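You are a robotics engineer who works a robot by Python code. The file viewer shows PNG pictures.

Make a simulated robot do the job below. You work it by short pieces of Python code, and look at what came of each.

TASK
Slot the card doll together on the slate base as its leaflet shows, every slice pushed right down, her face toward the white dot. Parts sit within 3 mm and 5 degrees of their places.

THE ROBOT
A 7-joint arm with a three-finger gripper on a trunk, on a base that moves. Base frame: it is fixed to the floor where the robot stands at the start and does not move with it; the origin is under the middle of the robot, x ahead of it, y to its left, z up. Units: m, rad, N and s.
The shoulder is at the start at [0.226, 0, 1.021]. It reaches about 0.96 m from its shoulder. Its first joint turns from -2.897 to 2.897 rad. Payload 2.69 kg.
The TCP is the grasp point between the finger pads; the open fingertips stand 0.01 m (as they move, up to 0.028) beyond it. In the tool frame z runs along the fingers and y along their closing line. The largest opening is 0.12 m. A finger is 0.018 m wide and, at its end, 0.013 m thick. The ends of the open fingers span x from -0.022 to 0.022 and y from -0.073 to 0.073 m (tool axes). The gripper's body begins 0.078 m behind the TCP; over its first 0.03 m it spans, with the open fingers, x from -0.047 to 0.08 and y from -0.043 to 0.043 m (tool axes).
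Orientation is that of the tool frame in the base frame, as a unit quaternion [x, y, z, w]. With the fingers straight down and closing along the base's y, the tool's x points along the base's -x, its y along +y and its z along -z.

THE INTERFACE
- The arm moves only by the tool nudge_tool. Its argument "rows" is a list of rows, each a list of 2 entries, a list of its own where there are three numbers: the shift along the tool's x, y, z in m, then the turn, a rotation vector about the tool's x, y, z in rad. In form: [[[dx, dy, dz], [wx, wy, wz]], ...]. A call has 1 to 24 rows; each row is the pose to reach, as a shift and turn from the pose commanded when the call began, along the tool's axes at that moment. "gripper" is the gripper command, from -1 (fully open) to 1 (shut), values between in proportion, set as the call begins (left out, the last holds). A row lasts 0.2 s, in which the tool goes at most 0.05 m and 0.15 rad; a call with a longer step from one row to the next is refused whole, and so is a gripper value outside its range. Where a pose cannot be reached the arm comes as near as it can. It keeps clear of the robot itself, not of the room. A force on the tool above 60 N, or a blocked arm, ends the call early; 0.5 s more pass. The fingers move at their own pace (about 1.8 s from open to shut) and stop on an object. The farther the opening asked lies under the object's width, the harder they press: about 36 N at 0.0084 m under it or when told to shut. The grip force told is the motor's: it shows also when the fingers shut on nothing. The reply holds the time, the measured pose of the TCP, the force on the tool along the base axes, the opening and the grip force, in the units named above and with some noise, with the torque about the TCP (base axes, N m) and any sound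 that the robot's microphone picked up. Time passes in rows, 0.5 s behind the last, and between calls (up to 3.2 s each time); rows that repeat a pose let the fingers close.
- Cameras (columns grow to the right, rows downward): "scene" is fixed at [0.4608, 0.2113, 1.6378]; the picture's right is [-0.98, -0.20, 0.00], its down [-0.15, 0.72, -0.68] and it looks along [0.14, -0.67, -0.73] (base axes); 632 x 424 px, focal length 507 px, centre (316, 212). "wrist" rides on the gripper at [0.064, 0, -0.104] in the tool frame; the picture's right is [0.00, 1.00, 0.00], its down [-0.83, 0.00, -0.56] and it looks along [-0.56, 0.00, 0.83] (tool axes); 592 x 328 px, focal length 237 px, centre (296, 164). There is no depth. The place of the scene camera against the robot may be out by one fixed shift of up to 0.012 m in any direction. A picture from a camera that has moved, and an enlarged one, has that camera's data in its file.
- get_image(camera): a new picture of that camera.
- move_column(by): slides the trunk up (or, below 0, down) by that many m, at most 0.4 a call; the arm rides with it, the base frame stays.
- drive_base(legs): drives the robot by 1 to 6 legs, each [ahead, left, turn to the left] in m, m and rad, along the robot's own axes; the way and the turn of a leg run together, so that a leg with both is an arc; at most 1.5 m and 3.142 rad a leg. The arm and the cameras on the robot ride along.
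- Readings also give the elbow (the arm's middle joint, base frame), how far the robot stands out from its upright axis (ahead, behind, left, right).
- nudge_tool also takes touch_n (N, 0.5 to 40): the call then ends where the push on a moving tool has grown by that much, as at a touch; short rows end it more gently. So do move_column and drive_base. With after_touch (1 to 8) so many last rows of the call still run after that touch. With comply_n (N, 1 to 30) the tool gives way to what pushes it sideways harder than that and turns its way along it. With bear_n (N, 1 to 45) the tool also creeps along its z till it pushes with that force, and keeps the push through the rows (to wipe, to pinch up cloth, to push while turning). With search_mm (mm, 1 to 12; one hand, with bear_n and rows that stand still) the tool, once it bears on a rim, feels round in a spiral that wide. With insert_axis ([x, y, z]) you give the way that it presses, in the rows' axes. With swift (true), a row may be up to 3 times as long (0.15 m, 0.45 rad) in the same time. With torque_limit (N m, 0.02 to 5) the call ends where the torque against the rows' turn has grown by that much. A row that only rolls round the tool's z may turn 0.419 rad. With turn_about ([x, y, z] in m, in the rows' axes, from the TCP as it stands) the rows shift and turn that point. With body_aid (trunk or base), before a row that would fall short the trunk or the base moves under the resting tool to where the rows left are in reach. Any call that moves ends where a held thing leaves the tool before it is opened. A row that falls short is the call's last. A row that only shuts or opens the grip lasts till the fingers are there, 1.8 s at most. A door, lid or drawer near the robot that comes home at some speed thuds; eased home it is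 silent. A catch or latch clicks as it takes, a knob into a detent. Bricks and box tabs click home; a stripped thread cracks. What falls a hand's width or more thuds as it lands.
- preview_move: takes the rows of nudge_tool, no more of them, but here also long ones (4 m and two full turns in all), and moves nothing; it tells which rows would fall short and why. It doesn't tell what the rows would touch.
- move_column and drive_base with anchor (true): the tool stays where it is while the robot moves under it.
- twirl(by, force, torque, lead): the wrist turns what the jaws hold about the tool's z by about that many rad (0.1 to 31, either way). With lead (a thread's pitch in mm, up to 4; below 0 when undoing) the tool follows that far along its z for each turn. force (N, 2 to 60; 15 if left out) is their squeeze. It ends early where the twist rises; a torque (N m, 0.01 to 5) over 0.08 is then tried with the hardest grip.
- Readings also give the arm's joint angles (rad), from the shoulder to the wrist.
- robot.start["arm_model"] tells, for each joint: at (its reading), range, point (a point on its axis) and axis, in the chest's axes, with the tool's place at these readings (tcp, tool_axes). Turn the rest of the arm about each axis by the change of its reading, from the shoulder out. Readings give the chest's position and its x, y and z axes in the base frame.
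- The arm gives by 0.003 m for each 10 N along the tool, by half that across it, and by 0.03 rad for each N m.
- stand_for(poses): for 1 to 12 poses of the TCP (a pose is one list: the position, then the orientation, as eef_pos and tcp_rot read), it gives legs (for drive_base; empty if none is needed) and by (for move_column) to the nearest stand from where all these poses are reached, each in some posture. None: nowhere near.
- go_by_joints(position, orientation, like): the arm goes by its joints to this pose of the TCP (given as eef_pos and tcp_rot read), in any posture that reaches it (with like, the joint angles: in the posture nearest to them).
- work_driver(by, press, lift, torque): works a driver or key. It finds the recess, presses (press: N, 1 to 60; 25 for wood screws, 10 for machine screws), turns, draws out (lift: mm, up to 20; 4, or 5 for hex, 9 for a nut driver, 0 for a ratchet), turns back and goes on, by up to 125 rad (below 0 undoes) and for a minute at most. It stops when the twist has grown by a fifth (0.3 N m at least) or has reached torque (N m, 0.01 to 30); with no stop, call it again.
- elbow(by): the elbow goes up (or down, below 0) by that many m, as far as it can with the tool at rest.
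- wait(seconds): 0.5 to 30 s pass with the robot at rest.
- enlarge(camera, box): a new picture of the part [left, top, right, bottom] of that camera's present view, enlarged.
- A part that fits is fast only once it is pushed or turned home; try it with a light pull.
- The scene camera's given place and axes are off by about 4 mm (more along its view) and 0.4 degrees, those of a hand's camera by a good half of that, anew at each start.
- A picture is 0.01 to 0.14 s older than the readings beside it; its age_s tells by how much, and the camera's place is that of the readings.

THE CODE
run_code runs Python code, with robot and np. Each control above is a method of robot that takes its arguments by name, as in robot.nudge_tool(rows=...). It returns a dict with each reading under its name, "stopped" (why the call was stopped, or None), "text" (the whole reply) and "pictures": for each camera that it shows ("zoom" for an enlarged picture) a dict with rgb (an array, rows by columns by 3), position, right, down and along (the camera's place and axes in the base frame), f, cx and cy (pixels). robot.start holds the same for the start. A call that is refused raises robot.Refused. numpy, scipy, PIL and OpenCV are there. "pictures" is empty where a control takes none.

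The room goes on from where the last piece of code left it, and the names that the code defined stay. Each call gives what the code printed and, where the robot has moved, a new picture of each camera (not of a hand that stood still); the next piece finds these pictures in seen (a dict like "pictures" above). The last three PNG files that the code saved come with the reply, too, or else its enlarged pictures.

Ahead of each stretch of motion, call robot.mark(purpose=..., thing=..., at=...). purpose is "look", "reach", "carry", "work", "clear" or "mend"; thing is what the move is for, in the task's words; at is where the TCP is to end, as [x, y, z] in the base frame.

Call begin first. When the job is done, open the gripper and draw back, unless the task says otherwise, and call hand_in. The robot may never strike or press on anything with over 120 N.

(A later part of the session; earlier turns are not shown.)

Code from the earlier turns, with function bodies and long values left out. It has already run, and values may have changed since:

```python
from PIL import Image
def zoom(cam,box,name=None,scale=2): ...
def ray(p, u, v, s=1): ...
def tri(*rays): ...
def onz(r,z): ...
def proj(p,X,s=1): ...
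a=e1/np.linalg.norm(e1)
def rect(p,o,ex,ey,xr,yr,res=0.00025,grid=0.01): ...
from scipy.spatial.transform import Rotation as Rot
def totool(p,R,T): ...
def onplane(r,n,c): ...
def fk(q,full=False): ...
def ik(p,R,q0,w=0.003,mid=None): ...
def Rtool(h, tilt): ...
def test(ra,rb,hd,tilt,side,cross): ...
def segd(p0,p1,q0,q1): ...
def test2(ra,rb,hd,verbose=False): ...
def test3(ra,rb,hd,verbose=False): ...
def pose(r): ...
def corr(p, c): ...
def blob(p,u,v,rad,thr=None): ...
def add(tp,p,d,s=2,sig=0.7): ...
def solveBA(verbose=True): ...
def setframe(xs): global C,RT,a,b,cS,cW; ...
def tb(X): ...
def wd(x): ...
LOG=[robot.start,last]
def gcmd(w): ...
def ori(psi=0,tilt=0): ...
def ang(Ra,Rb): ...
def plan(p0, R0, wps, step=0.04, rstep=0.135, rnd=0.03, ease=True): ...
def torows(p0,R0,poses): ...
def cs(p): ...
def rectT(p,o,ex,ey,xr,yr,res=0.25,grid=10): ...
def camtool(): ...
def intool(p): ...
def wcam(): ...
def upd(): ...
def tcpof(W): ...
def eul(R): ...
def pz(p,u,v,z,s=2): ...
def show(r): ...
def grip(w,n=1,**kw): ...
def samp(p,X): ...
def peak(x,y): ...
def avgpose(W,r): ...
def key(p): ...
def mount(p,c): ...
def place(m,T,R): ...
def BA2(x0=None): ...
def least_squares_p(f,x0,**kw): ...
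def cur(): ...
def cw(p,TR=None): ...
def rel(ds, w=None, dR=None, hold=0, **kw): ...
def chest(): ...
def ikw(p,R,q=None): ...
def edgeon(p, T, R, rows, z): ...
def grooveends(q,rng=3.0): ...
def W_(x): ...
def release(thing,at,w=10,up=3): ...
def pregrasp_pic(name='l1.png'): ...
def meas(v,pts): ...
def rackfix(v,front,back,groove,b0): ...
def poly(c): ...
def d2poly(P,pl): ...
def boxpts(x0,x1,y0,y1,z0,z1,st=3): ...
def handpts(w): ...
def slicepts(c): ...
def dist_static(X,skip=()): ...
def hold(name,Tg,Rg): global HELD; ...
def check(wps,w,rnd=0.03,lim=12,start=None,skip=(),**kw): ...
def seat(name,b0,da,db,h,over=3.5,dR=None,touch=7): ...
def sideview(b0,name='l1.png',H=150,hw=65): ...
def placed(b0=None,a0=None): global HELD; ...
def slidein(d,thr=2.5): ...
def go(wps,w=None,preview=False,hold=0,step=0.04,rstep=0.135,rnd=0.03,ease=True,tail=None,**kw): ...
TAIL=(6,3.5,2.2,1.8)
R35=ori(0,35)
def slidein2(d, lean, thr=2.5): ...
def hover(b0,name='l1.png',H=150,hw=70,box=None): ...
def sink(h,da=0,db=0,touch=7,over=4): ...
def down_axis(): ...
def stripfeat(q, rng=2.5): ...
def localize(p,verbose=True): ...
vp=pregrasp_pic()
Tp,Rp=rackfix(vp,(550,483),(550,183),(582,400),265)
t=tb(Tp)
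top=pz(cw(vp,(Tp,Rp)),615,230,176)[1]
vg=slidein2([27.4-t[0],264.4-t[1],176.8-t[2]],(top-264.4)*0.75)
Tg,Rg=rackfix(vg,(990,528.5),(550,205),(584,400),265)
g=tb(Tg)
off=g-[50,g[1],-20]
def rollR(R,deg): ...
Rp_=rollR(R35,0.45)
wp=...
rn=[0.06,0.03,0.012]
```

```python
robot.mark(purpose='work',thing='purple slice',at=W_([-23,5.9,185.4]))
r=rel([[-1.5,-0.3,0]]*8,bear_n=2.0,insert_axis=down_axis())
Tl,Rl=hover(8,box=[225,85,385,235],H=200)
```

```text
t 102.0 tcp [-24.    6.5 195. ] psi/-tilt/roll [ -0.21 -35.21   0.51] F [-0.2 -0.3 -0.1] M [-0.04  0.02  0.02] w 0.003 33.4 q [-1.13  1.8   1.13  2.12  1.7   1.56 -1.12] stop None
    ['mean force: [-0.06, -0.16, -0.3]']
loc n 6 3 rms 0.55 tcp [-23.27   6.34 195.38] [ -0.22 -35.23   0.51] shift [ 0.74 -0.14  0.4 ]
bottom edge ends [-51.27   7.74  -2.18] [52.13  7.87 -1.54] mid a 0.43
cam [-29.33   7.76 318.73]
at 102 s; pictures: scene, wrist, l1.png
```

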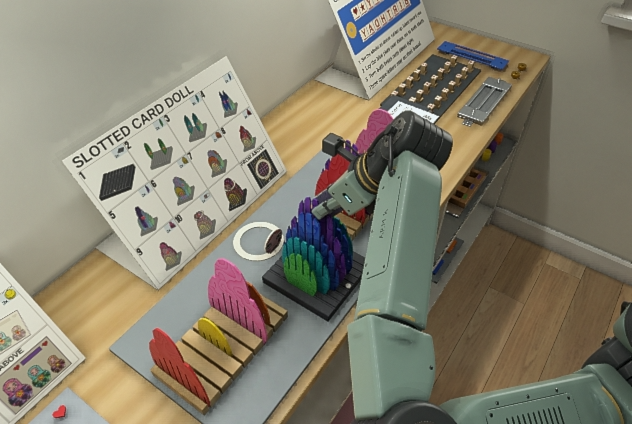

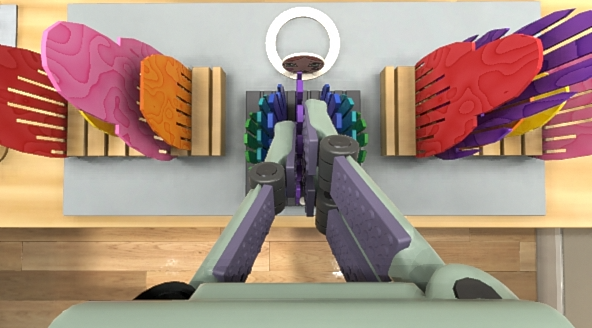

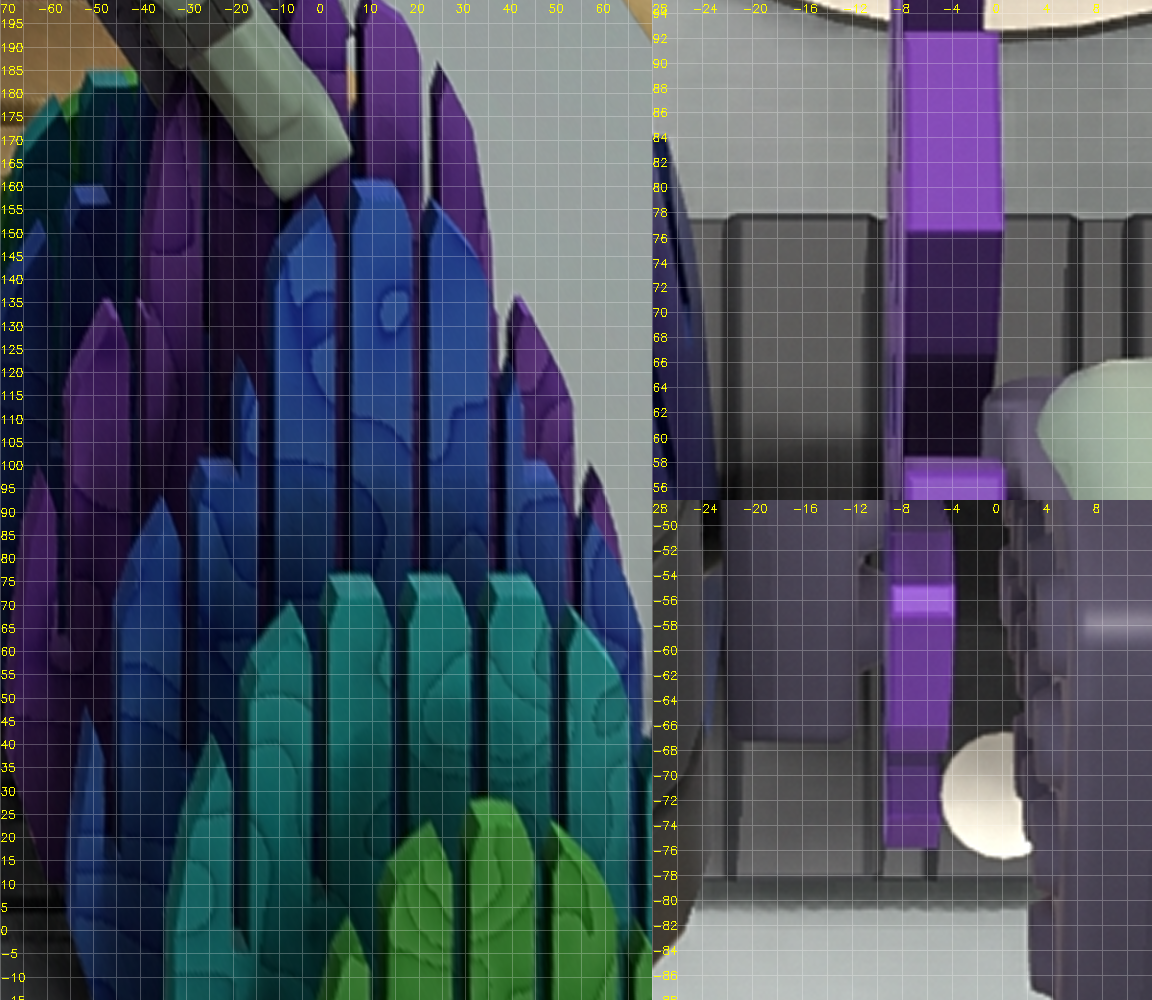

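```python
r=rel([[0,-0.4,-z] for z in (2,4.5,7,9.5,11.5,13)],touch_n=8)
cur(); vl=zoom('wrist',[225,85,385,235]); Tl,Rl=localize(vl)
sideview(8,H=200,hw=70)
```

```text
t 103.5 tcp [-23.8   6.9 184.6] psi/-tilt/roll [ -0.2  -35.19   0.6 ] F [-0.  -0.8  6.9] M [ 0.03  0.12 -0.02] w 0.003 33.4 q [-1.14  1.79  1.15  2.14  1.72  1.54 -1.13] stop None
loc n 0 3 rms 0.41 tcp [-23.8    6.17 184.66] [ -0.21 -35.19   0.58] shift [ 0.03 -0.68  0.08]
at 104 s; pictures: scene, wrist, l1.png
```

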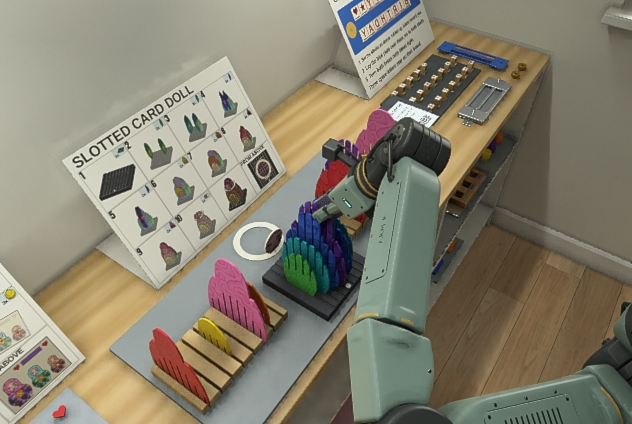

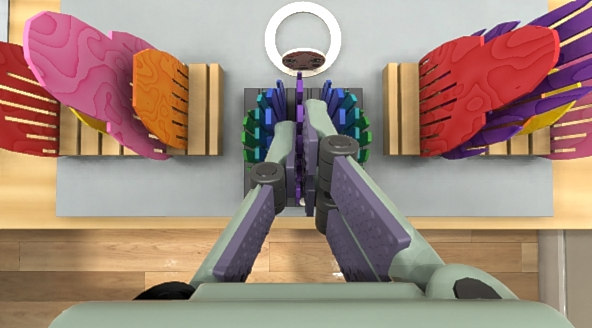

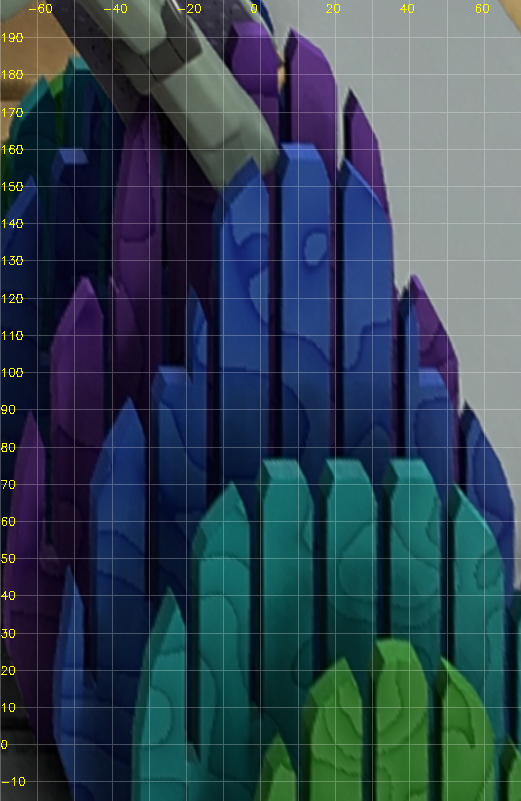

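```python
placed(b0=8)
robot.mark(purpose='clear',thing='purple slice',at=W_([-36,5.5,207]))
r=rel([[0,-0.6,2.5]],w=7.5)
r=rel([[-5,-0.2,8],[-13,-0.2,21]])
robot.mark(purpose='reach',thing='second purple slice',at=W_([25.2,-181,179.3]))
wp=[(wd([-40,-15,222]),R35),(wd([-2,-181,222]),R35),(wd([9,-181,202.5]),R35)]
rn=[0.015,0.015]
check(wp+[(wd([25.2,-181,179.3]),R35)],13,rnd=rn+[0.001],lim=15)
```

```text
t 104.3 tcp [-23.5   5.8 183.9] psi/-tilt/roll [ -0.14 -35.24   0.48] F [-0.1  0.8 -1. ] M [0.02 0.02 0.02] w 0.0082 0.0 q [-1.14  1.79  1.15  2.14  1.72  1.54 -1.13] stop None
t 105.1 tcp [-37.    4.3 205.2] psi/-tilt/roll [ -0.26 -35.23   0.57] F [0.1 0.4 0.3] M [0.01 0.02 0.  ] w 0.0082 0.0 q [-1.15  1.82  1.1   2.14  1.67  1.57 -1.13] stop None
  near ('hand', 'purple2') (9.7, [-38.0, -0.0, 209.0])
  near ('hand', 'purple1') (5.0, [25.0, -181.0, 179.0])
  near ('hand', 'red1') (7.5, [25.0, -181.0, 179.0])
at 105 s; pictures: scene, wrist
```

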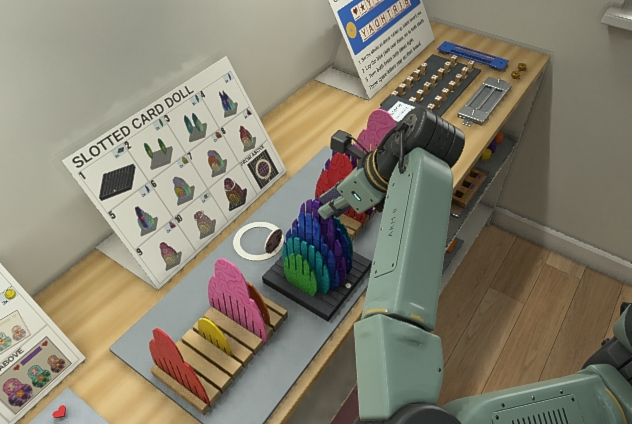

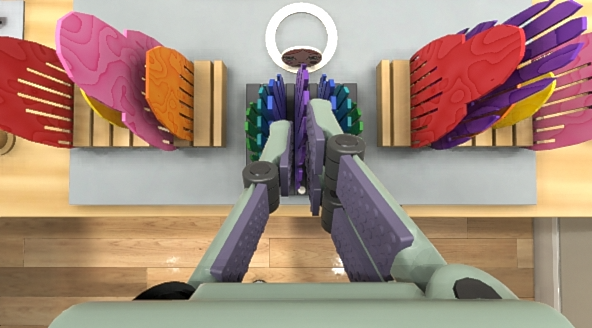

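```python
cur(); vl=zoom('wrist',[225,55,385,215]); Tl,Rl=localize(vl)
vz=zoom('wrist',[240,55,370,140],'l1.png',2)
print(tb(cw(vz,(Tl,Rl))['position']))
sideview(8,'l2.png',H=205,hw=70)
Image.fromarray(np.hstack([rectT(cw(vz,(Tl,Rl)),[0,0,z],[0,-1,0],[1,0,0],(-36,36),(-30,30),0.1,4) for z in (178,186)])).save('l3.png')
```

```text
loc n 4 1 rms 0.68 tcp [-36.75   5.3  205.19] [ -0.28 -35.24   0.59] shift [0.29 1.   0.02]
[-42.837    6.5757 328.5421]
at 105 s; pictures: l1.png, l2.png, l3.png
```

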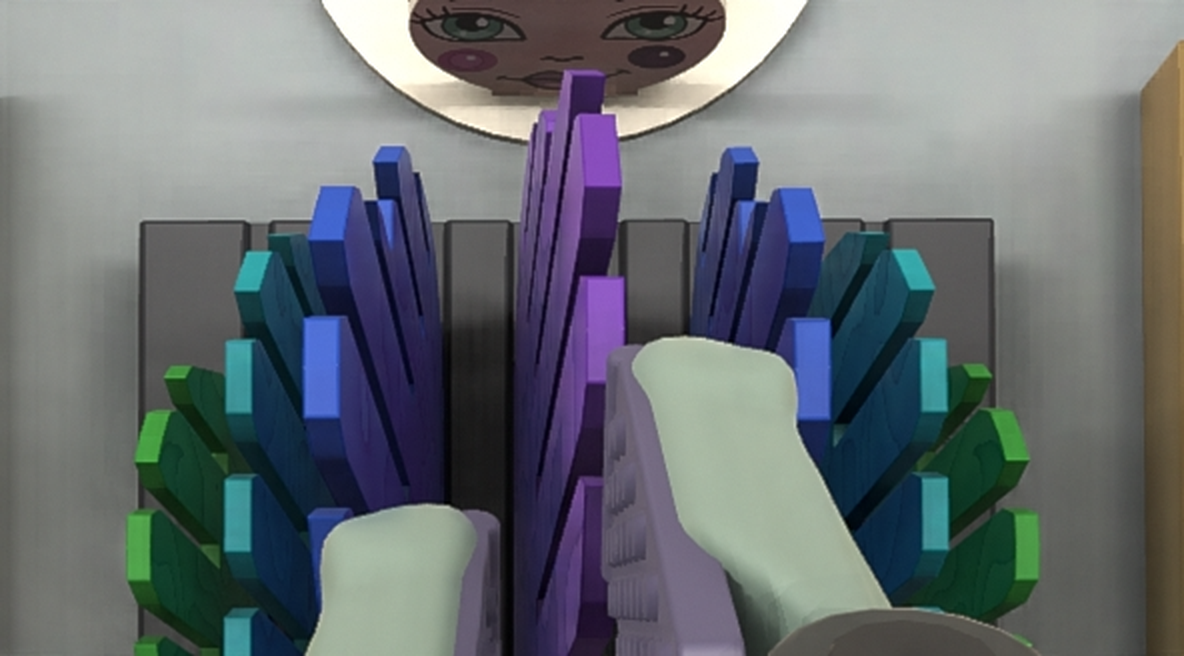

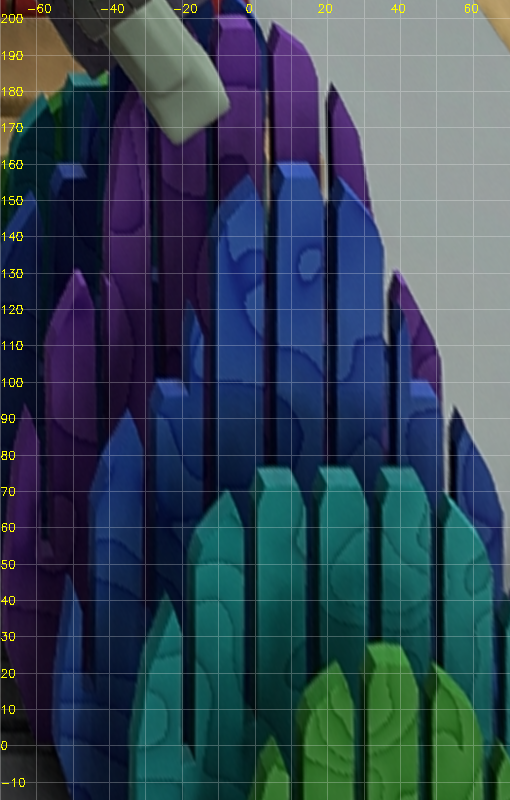

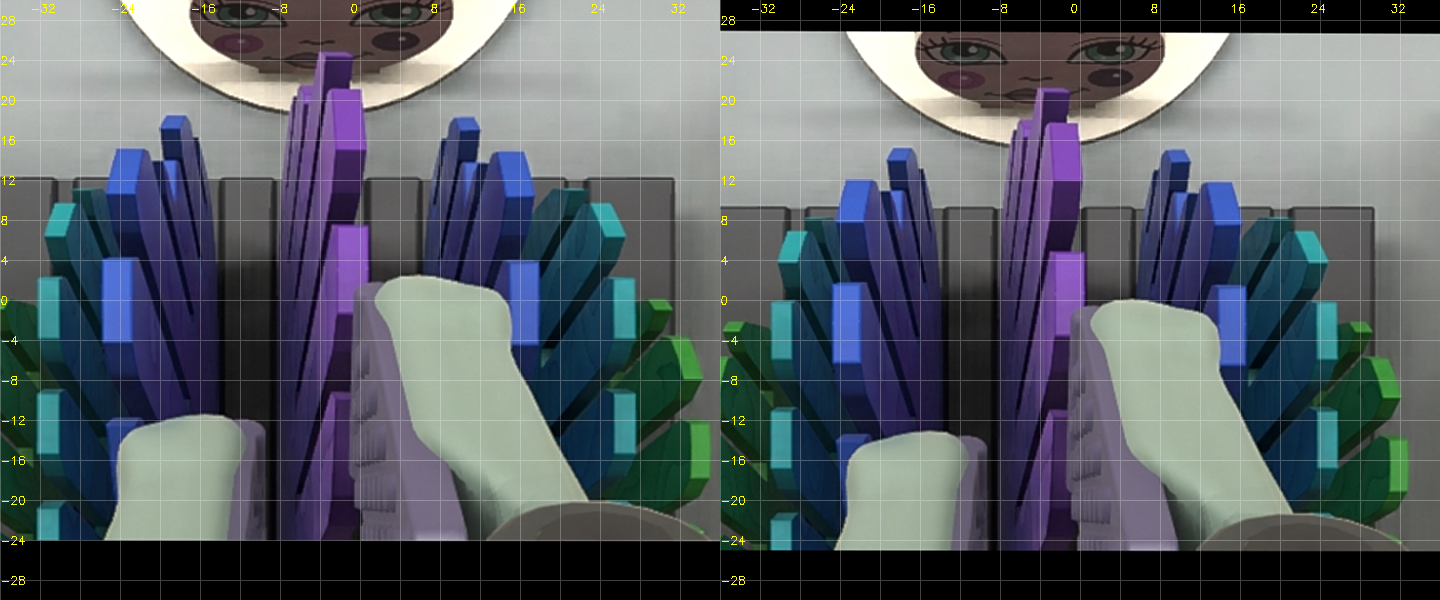

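```python
robot.mark(purpose='reach',thing='second purple slice',at=W_([32,-181,169.4]))
wp=[(wd([-40,-12,226]),R35),(wd([-2,-181,224]),R35),(wd([9,-181,202.5]),R35)]
check(wp+[(wd([32,-181,169.4]),R35)],13,rnd=rn+[0.001],lim=15)
r=go(wp,rnd=rn,w=13.5)
vp=pregrasp_pic()
sideview(8,'l2.png',H=205,hw=70)
```

```text
near ('hand', 'purple2') (10.3, [-38.0, 1.0, 210.0])
  near ('hand', 'purple1') (5.0, [32.0, -181.0, 169.0])
  near ('hand', 'red1') (6.7, [29.0, -181.0, 174.0])
t 107.0 tcp [   8.2 -180.7  203.3] psi/-tilt/roll [ -0.22 -34.87  -0.09] F [-0.6 -0.5  1. ] M [-0.01  0.01  0.  ] w 0.0127 0.1 q [-0.6   1.9   1.28  1.84  1.77  1.62 -1.34] stop None
at 107 s; pictures: scene, wrist, l1.png, l2.png
```

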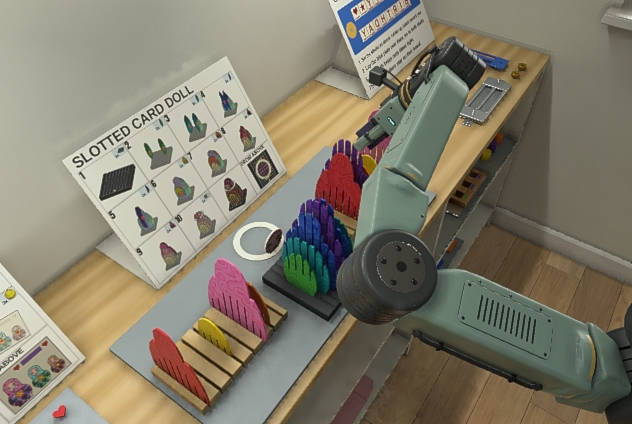

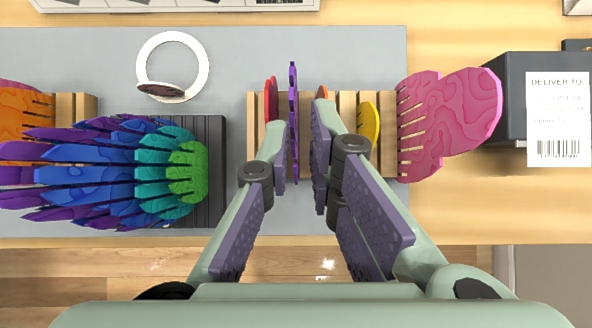

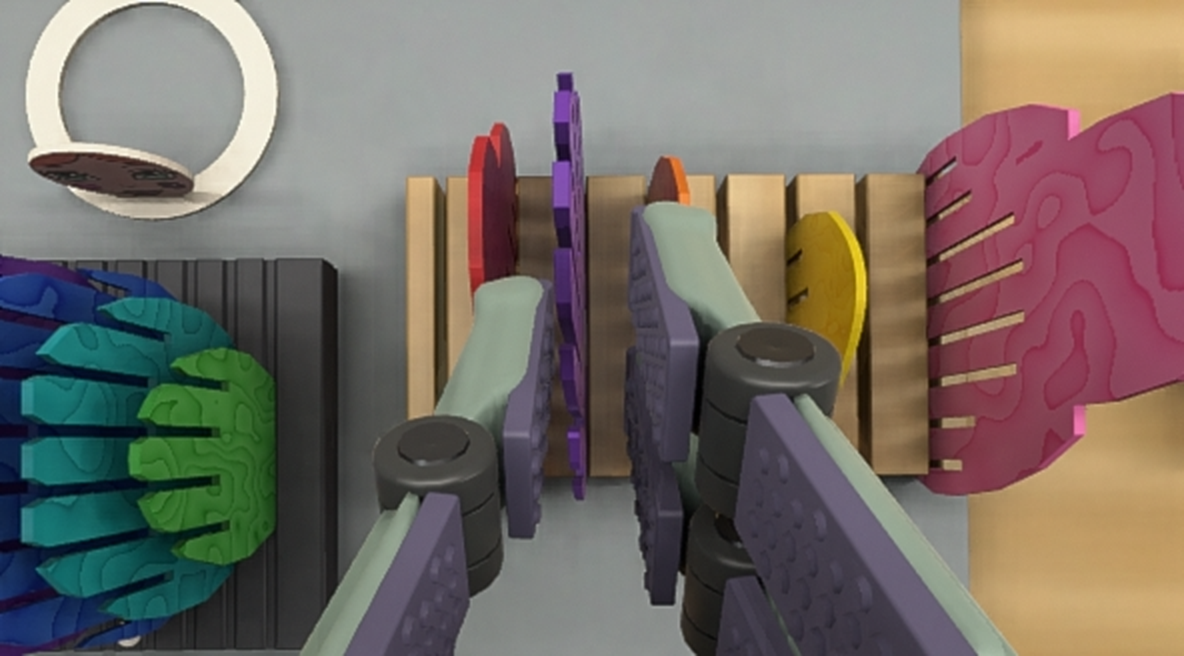

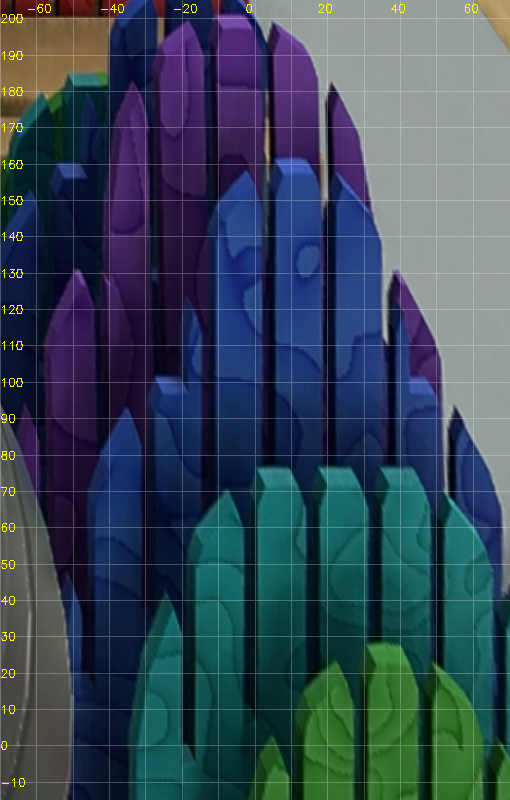

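```python
Tp,Rp=rackfix(vp,(610,474),(610,177),(583,400),-181); t=tb(Tp)
q=cw(vp,(Tp,Rp))
print(pz(q,562,180,179),pz(q,563,270,175),pz(q,476,230,158))
```

```text
rackfix [ 0.3  -0.01  0.85] [   8.49 -180.67  204.2 ]
[  51.0947 -175.8782  179.    ] [  35.4423 -175.9022  175.    ] [  47.4962 -157.5863  158.    ]
at 107 s; pictures: none, as the robot has not moved
```

```python
dd=np.array([32.5-t[0],0,169.8-t[2]])
r=rel([list(dd*s+[0,y,0]) for s,y in ((0.12,2.6),(0.35,2.6),(0.55,2.4),(0.68,0.6),(0.8,-0.7),(0.93,-0.7),(1,-0.6))])
if abs(np.array(r['force'])).max()<2.5: r=grip(0)
vg=pregrasp_pic('l2.png')
```

```text
t 108.9 tcp [  32.9 -181.   167.5] psi/-tilt/roll [ -0.27 -34.9   -0.12] F [ 0.1  0.8 -0.5] M [-0.01 -0.03  0.  ] w 0.0127 0.1 q [-0.58  1.86  1.35  1.81  1.83  1.57 -1.33] stop None
t 109.6 tcp [  33.  -181.   167.4] psi/-tilt/roll [ -0.26 -34.91  -0.13] F [ 0.5 -0.3  0. ] M [ 0.    0.02 -0.03] w 0.0033 29.0 q [-0.58  1.86  1.35  1.81  1.83  1.57 -1.33] stop None
    ['mean force: [0.11, 0.05, 0.13]']
at 110 s; pictures: scene, wrist, l2.png
```

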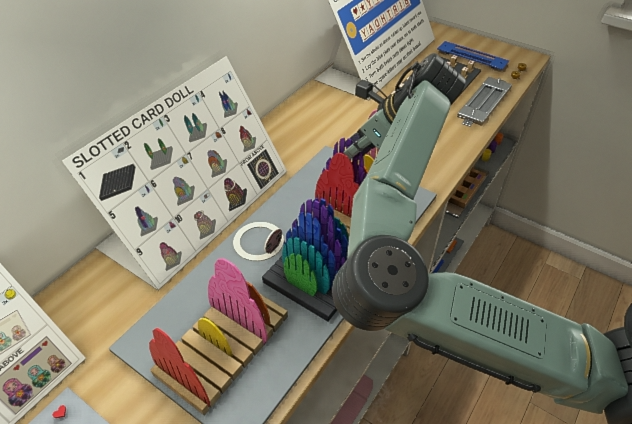

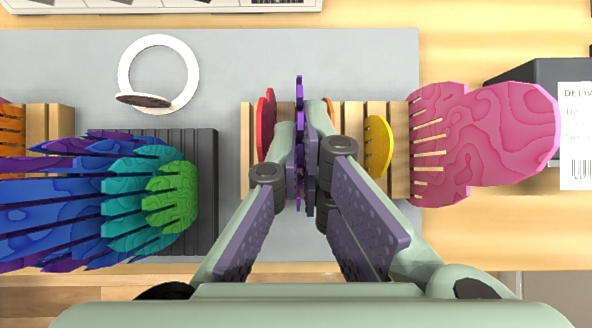

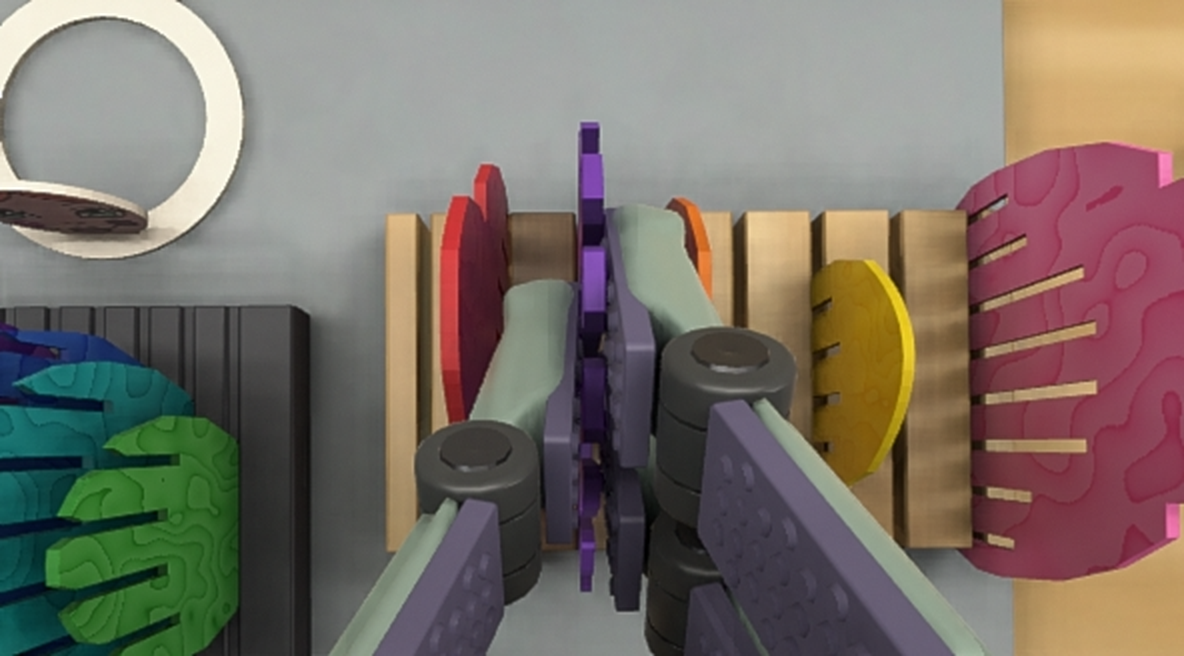

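```python
Tg,Rg=rackfix(vg,(940,546.5),(540,213),(584,400),-181)
g=tb(Tg); off=g-[50,g[1],-20]; print(off)
hold('purple1',Tg,Rg)
R35c=rollR(R35,-0.15)
wp=[(wd([g[0]-14,g[1],off[2]+192]),R35),(wd([off[0],-70,off[2]+204]),R35),(wd([off[0],-8,off[2]+204]),R35c),(wd([off[0],-8,off[2]+186]),R35c),(wd([off[0],-8,off[2]+165]),R35c)]
rn=[0.05,0.02,0.006,0.001]
check(wp,3,rnd=rn)
go(wp,preview=True,rnd=rn,step=0.036)
```

```text
rackfix [0.28 0.43 0.21] [  33.27 -180.58  167.61]
[-16.7321   0.     187.6112]
  near ('hand', 'red1') (11.8, [32.0, -181.0, 179.0])
13 every row is in reach
at 110 s; pictures: scene, wrist
```

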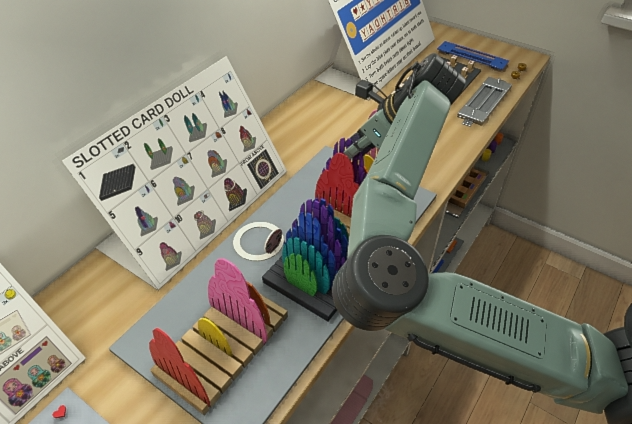

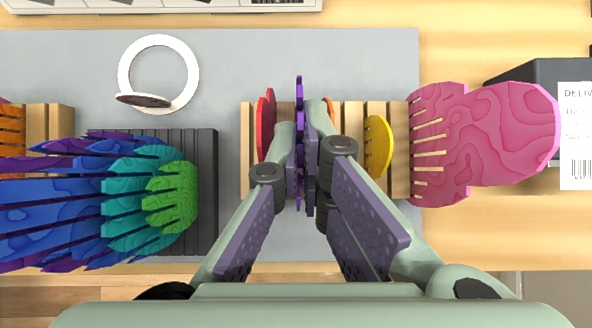

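```python
robot.mark(purpose='carry',thing='second purple slice',at=W_([off[0],-8,off[2]-12]))
wp=[(wd([g[0]-14,g[1],off[2]+194]),R35),(wd([off[0],-60,off[2]+206]),R35),(wd([off[0],-8,off[2]+199]),R35c)]
r=go(wp,rnd=[0.05,0.02],step=0.036)
cur(); vz=zoom('wrist',[245,85,355,210],'l1.png',2)
sideview(-8,'l2.png',H=260,hw=75)
```

```text
t 112.6 tcp [-17.3  -7.4 388.3] psi/-tilt/roll [  0.31 -34.77  -0.1 ] F [0.3 0.9 0.4] M [0.01 0.   0.  ] w 0.0033 33.6 q [-0.93  2.01  0.86  1.66  1.54  1.84 -0.92] stop None
at 113 s; pictures: scene, wrist, l1.png, l2.png
```

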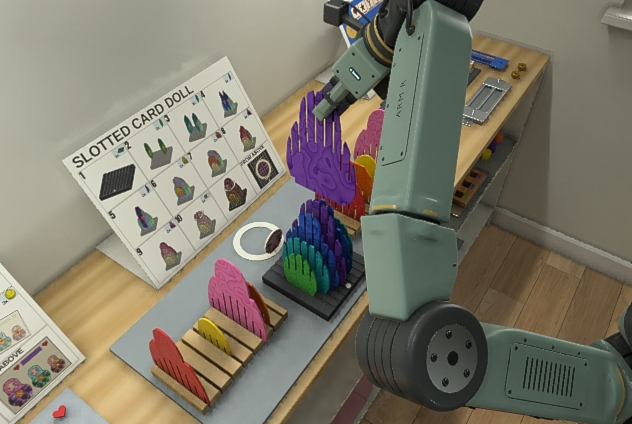

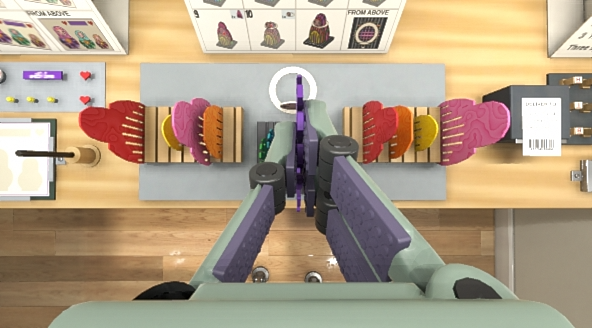

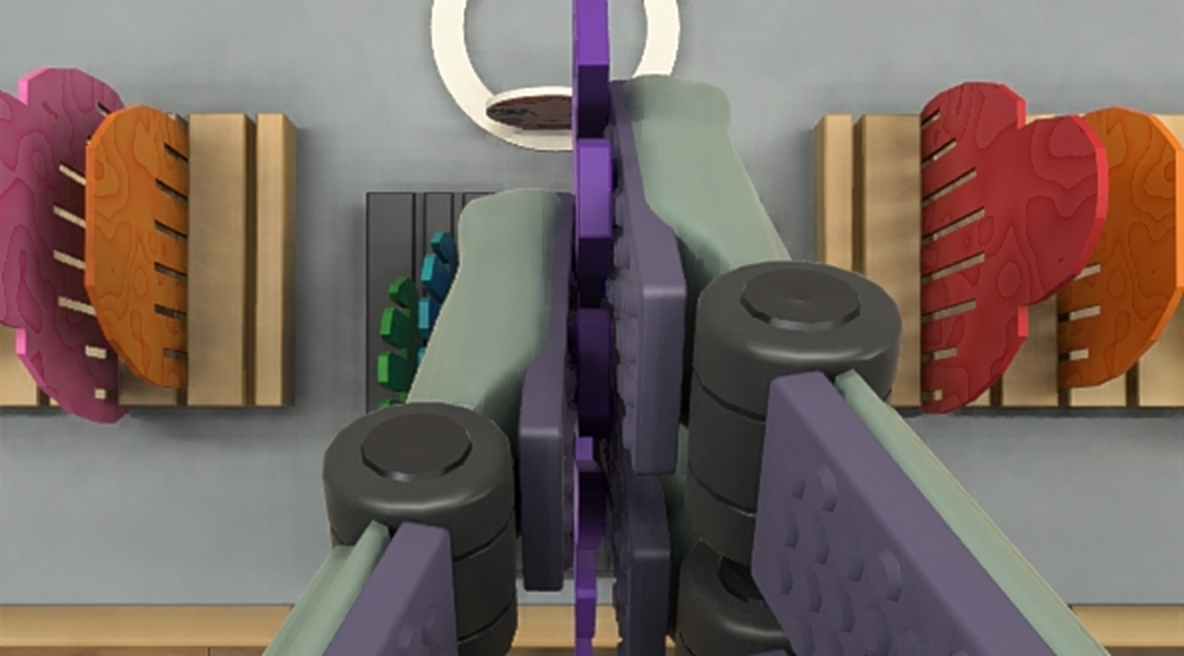

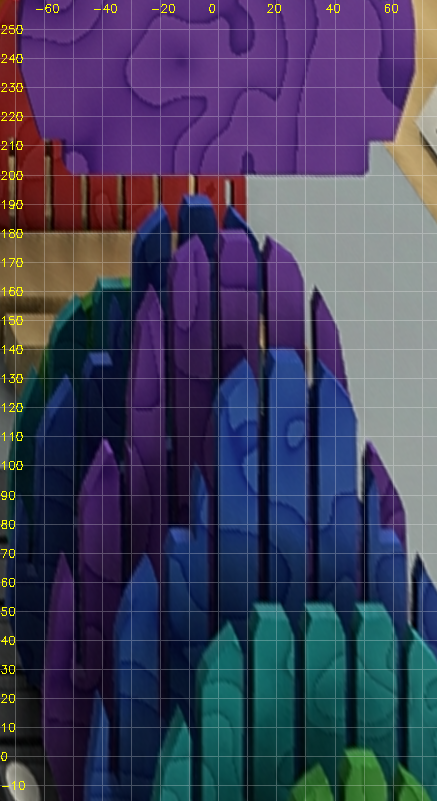

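```python
r=rel([[0,y,z] for y,z in ((-0.4,-12),(-0.4,-26),(3,-33),(10,-35),(15,-36),(16.6,-36.5),(7,-39),(-4,-41),(-11,-42),(-16.5,-43),(-18.8,-43.5),(-10,-47),(-2,-58),(-0.6,-85),(-0.6,-115),(-0.6,-140),(-0.6,-152))])
cur(); vz=zoom('wrist',[215,60,385,220],'l1.png',2)
sideview(8,'l2.png',H=230,hw=75)
```

```text
t 116.5 tcp [-16.4  -9.5 235.1] psi/-tilt/roll [  0.25 -34.78  -0.15] F [-0.1 -0.2 -0.8] M [-0.01 -0.04 -0.02] w 0.0033 33.3 q [-1.03  1.78  1.03  2.02  1.69  1.69 -1.09] stop None
at 116 s; pictures: scene, wrist, l1.png, l2.png
```

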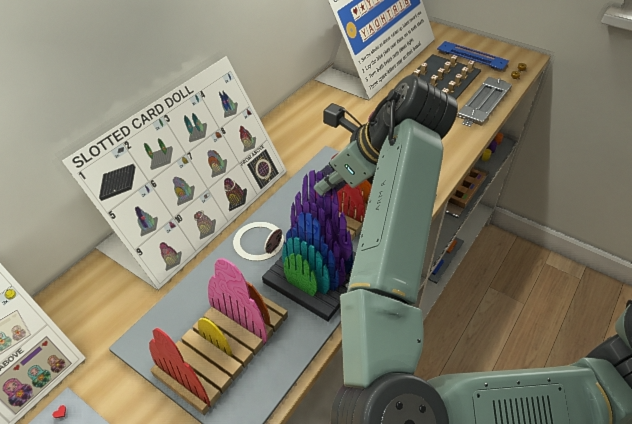

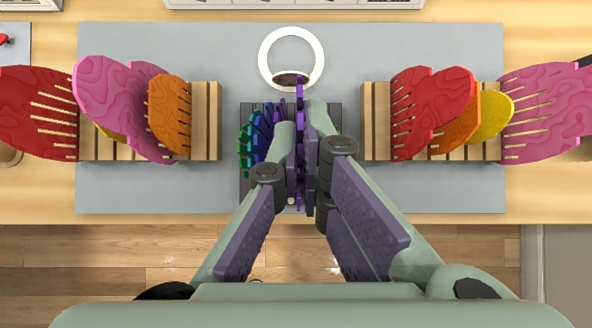

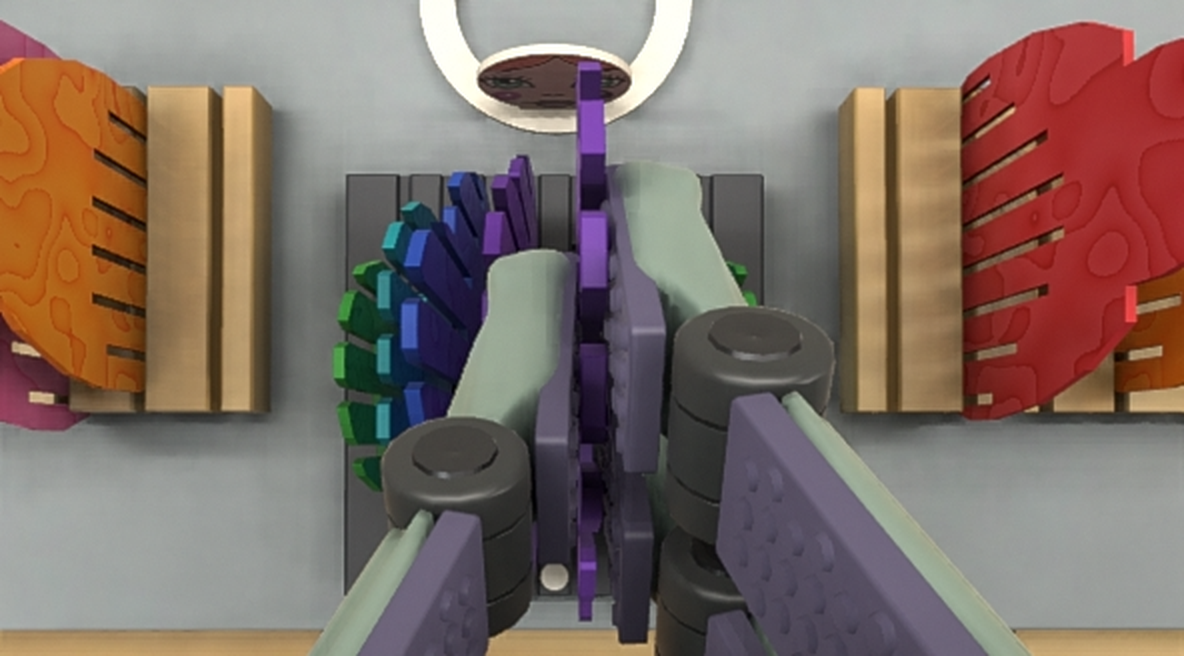

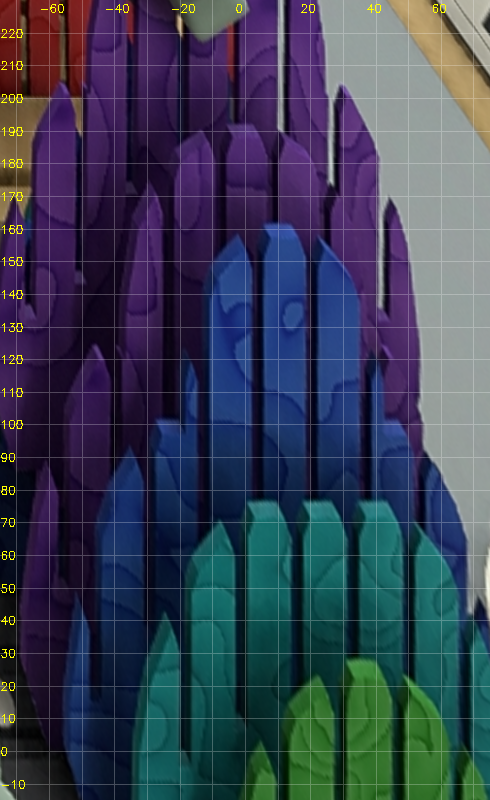

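```python
ims=[]
for i in range(3):
    if i: LOG.append(robot.wait(seconds=0.5))
    s=zoom('scene',[280,170,360,250])
    ims.append(rectT(cs(s),[0,9.5,0],[1,0,0],[0,0,1],(-80,40),(100,260),0.25,10))
Image.fromarray(np.hstack(ims)).save('l1.png')
s=zoom('scene',[290,185,365,250],'l2.png',2)
cur(); vz=zoom('wrist',[250,80,350,135],'l3.png',2)
```

```text
at 117 s; pictures: scene, wrist, l1.png, l2.png, l3.png
```

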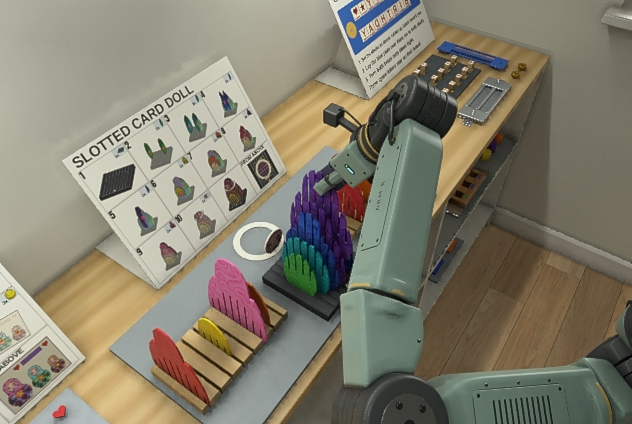

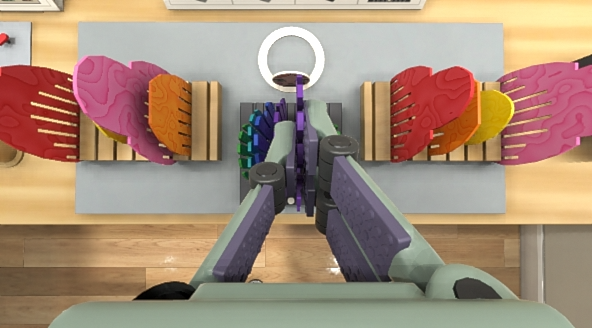

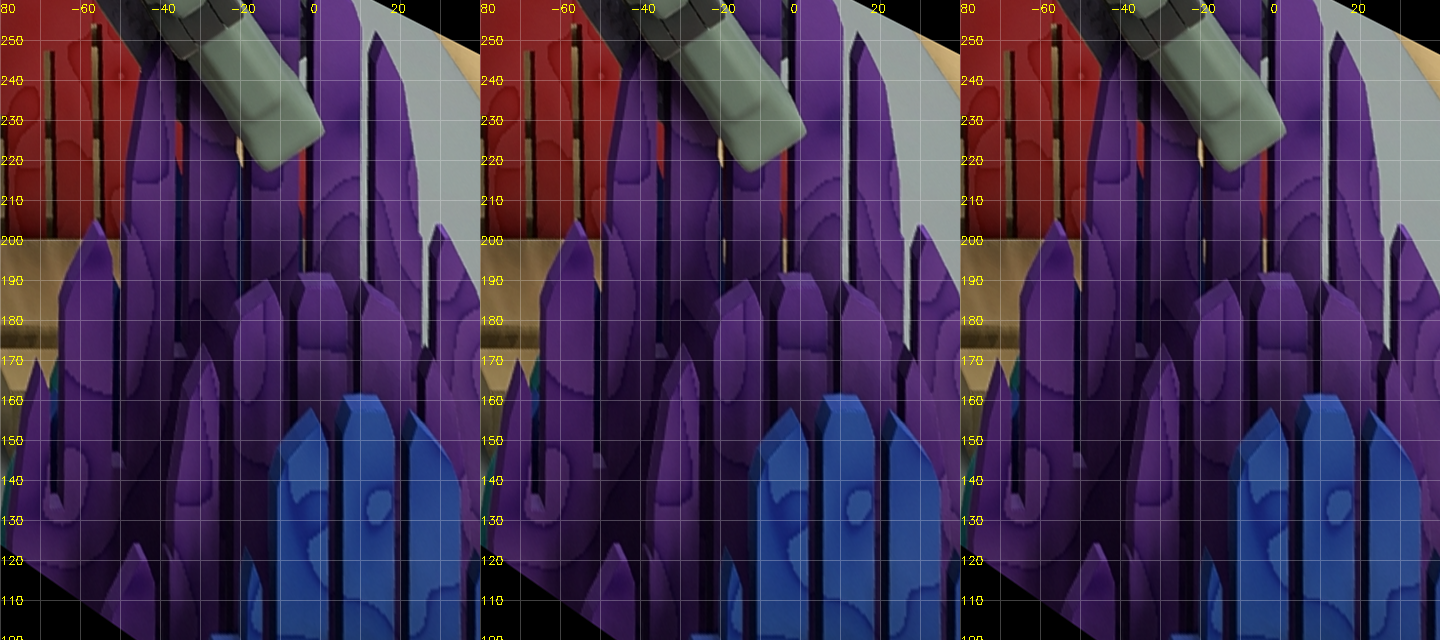

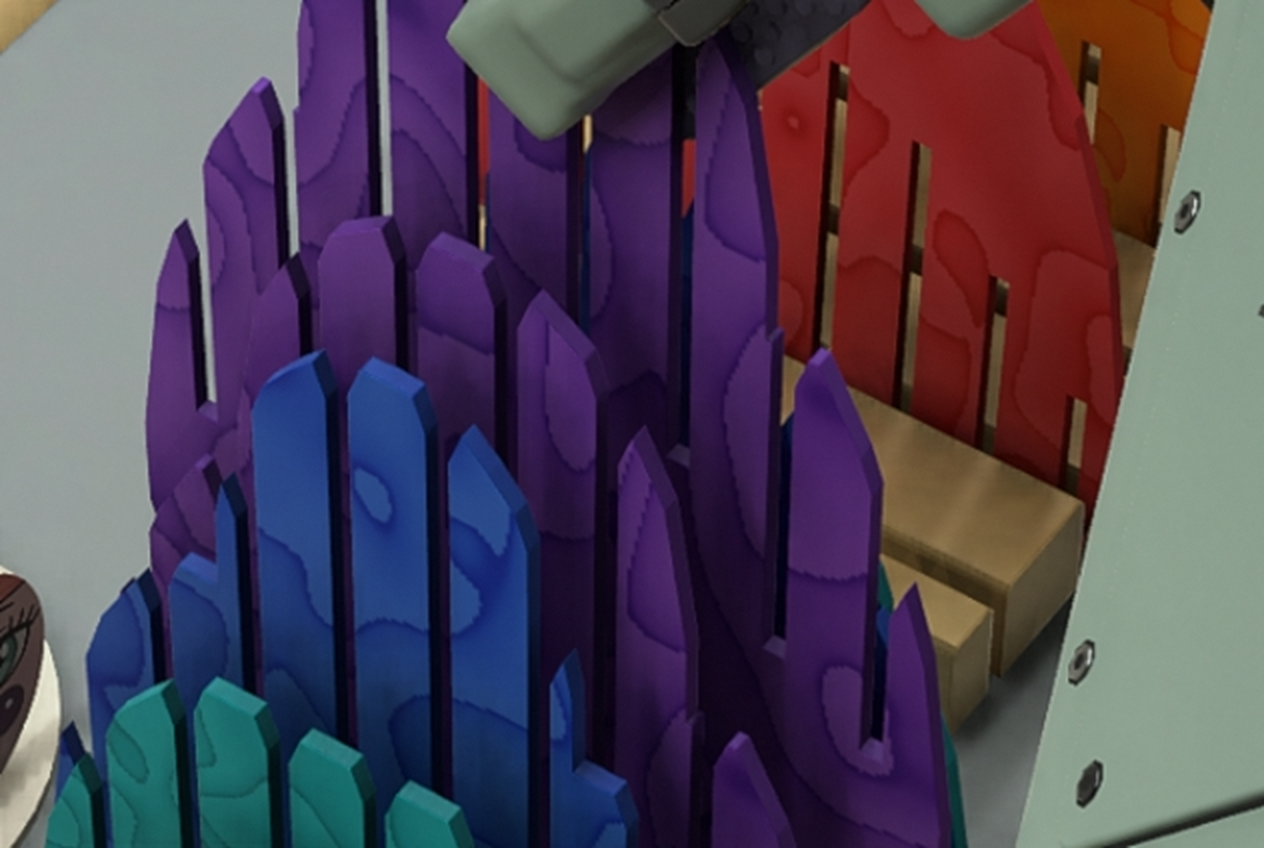

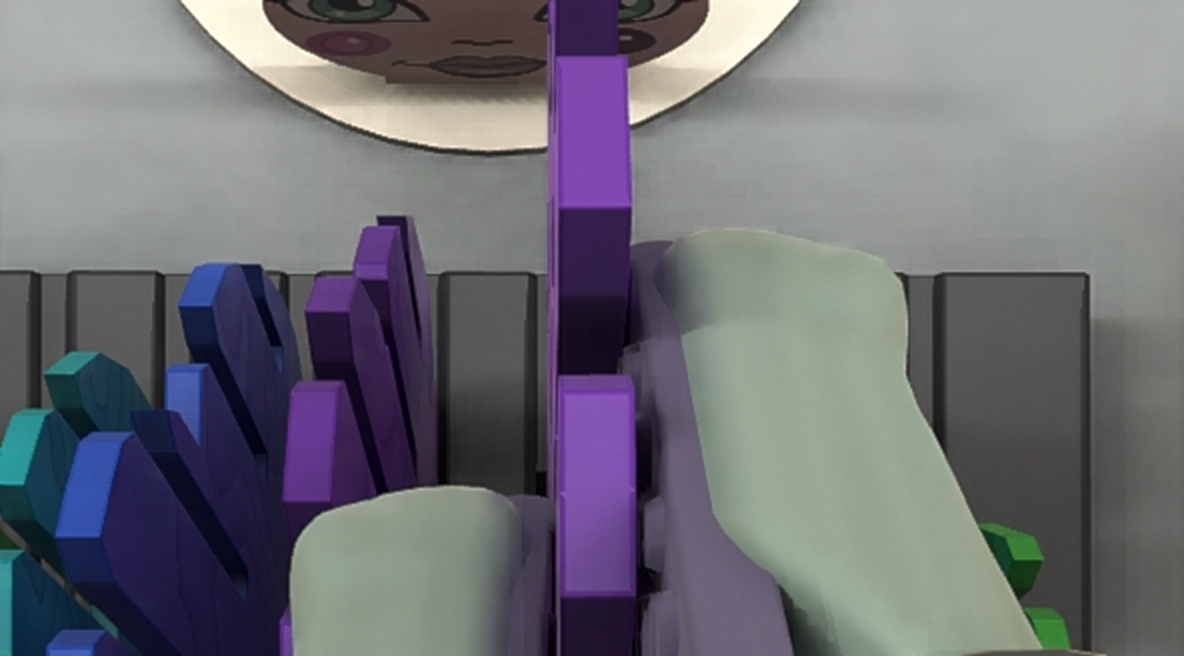

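```python
cur(); vl=zoom('wrist',[225,85,385,235]); Tl,Rl=localize(vl); t=tb(Tl)
pts=[(-10.6,226),(-10.6,218),(-10.6,212),(-10.6,207),(-8,204),(-4.6,203),(-4.6,199),(-4.6,195),(-6.5,193.5),(-8.2,192.5),(-8.2,191.2)]
r=rel([[off[0]-t[0],y-t[1],z-t[2]] for y,z in pts],touch_n=3.5)
Tl,Rl=hover(-8,box=[225,85,385,235],H=215)
```

```text
loc n 4 2 rms 0.5 tcp [-16.13  -8.93 235.8 ] [  0.28 -34.79  -0.14] shift [0.12 0.38 0.26]
t 120.3 tcp [-17.2  -8.7 191.7] psi/-tilt/roll [  0.26 -34.77  -0.15] F [-0.1 -0.4 -0.9] M [0.03 0.   0.04] w 0.0033 33.3 q [-1.04  1.71  1.1   2.1   1.77  1.66 -1.13] stop None
loc n 4 3 rms 0.77 tcp [-17.05  -8.24 191.99] [  0.26 -34.77  -0.17] shift [0.12 0.47 0.24]
bottom edge ends [-52.49  -8.79   4.46] [50.91 -8.49  4.2 ] mid a -0.79
cam [-22.13  -5.64 315.36]
at 120 s; pictures: scene, wrist, l1.png
```

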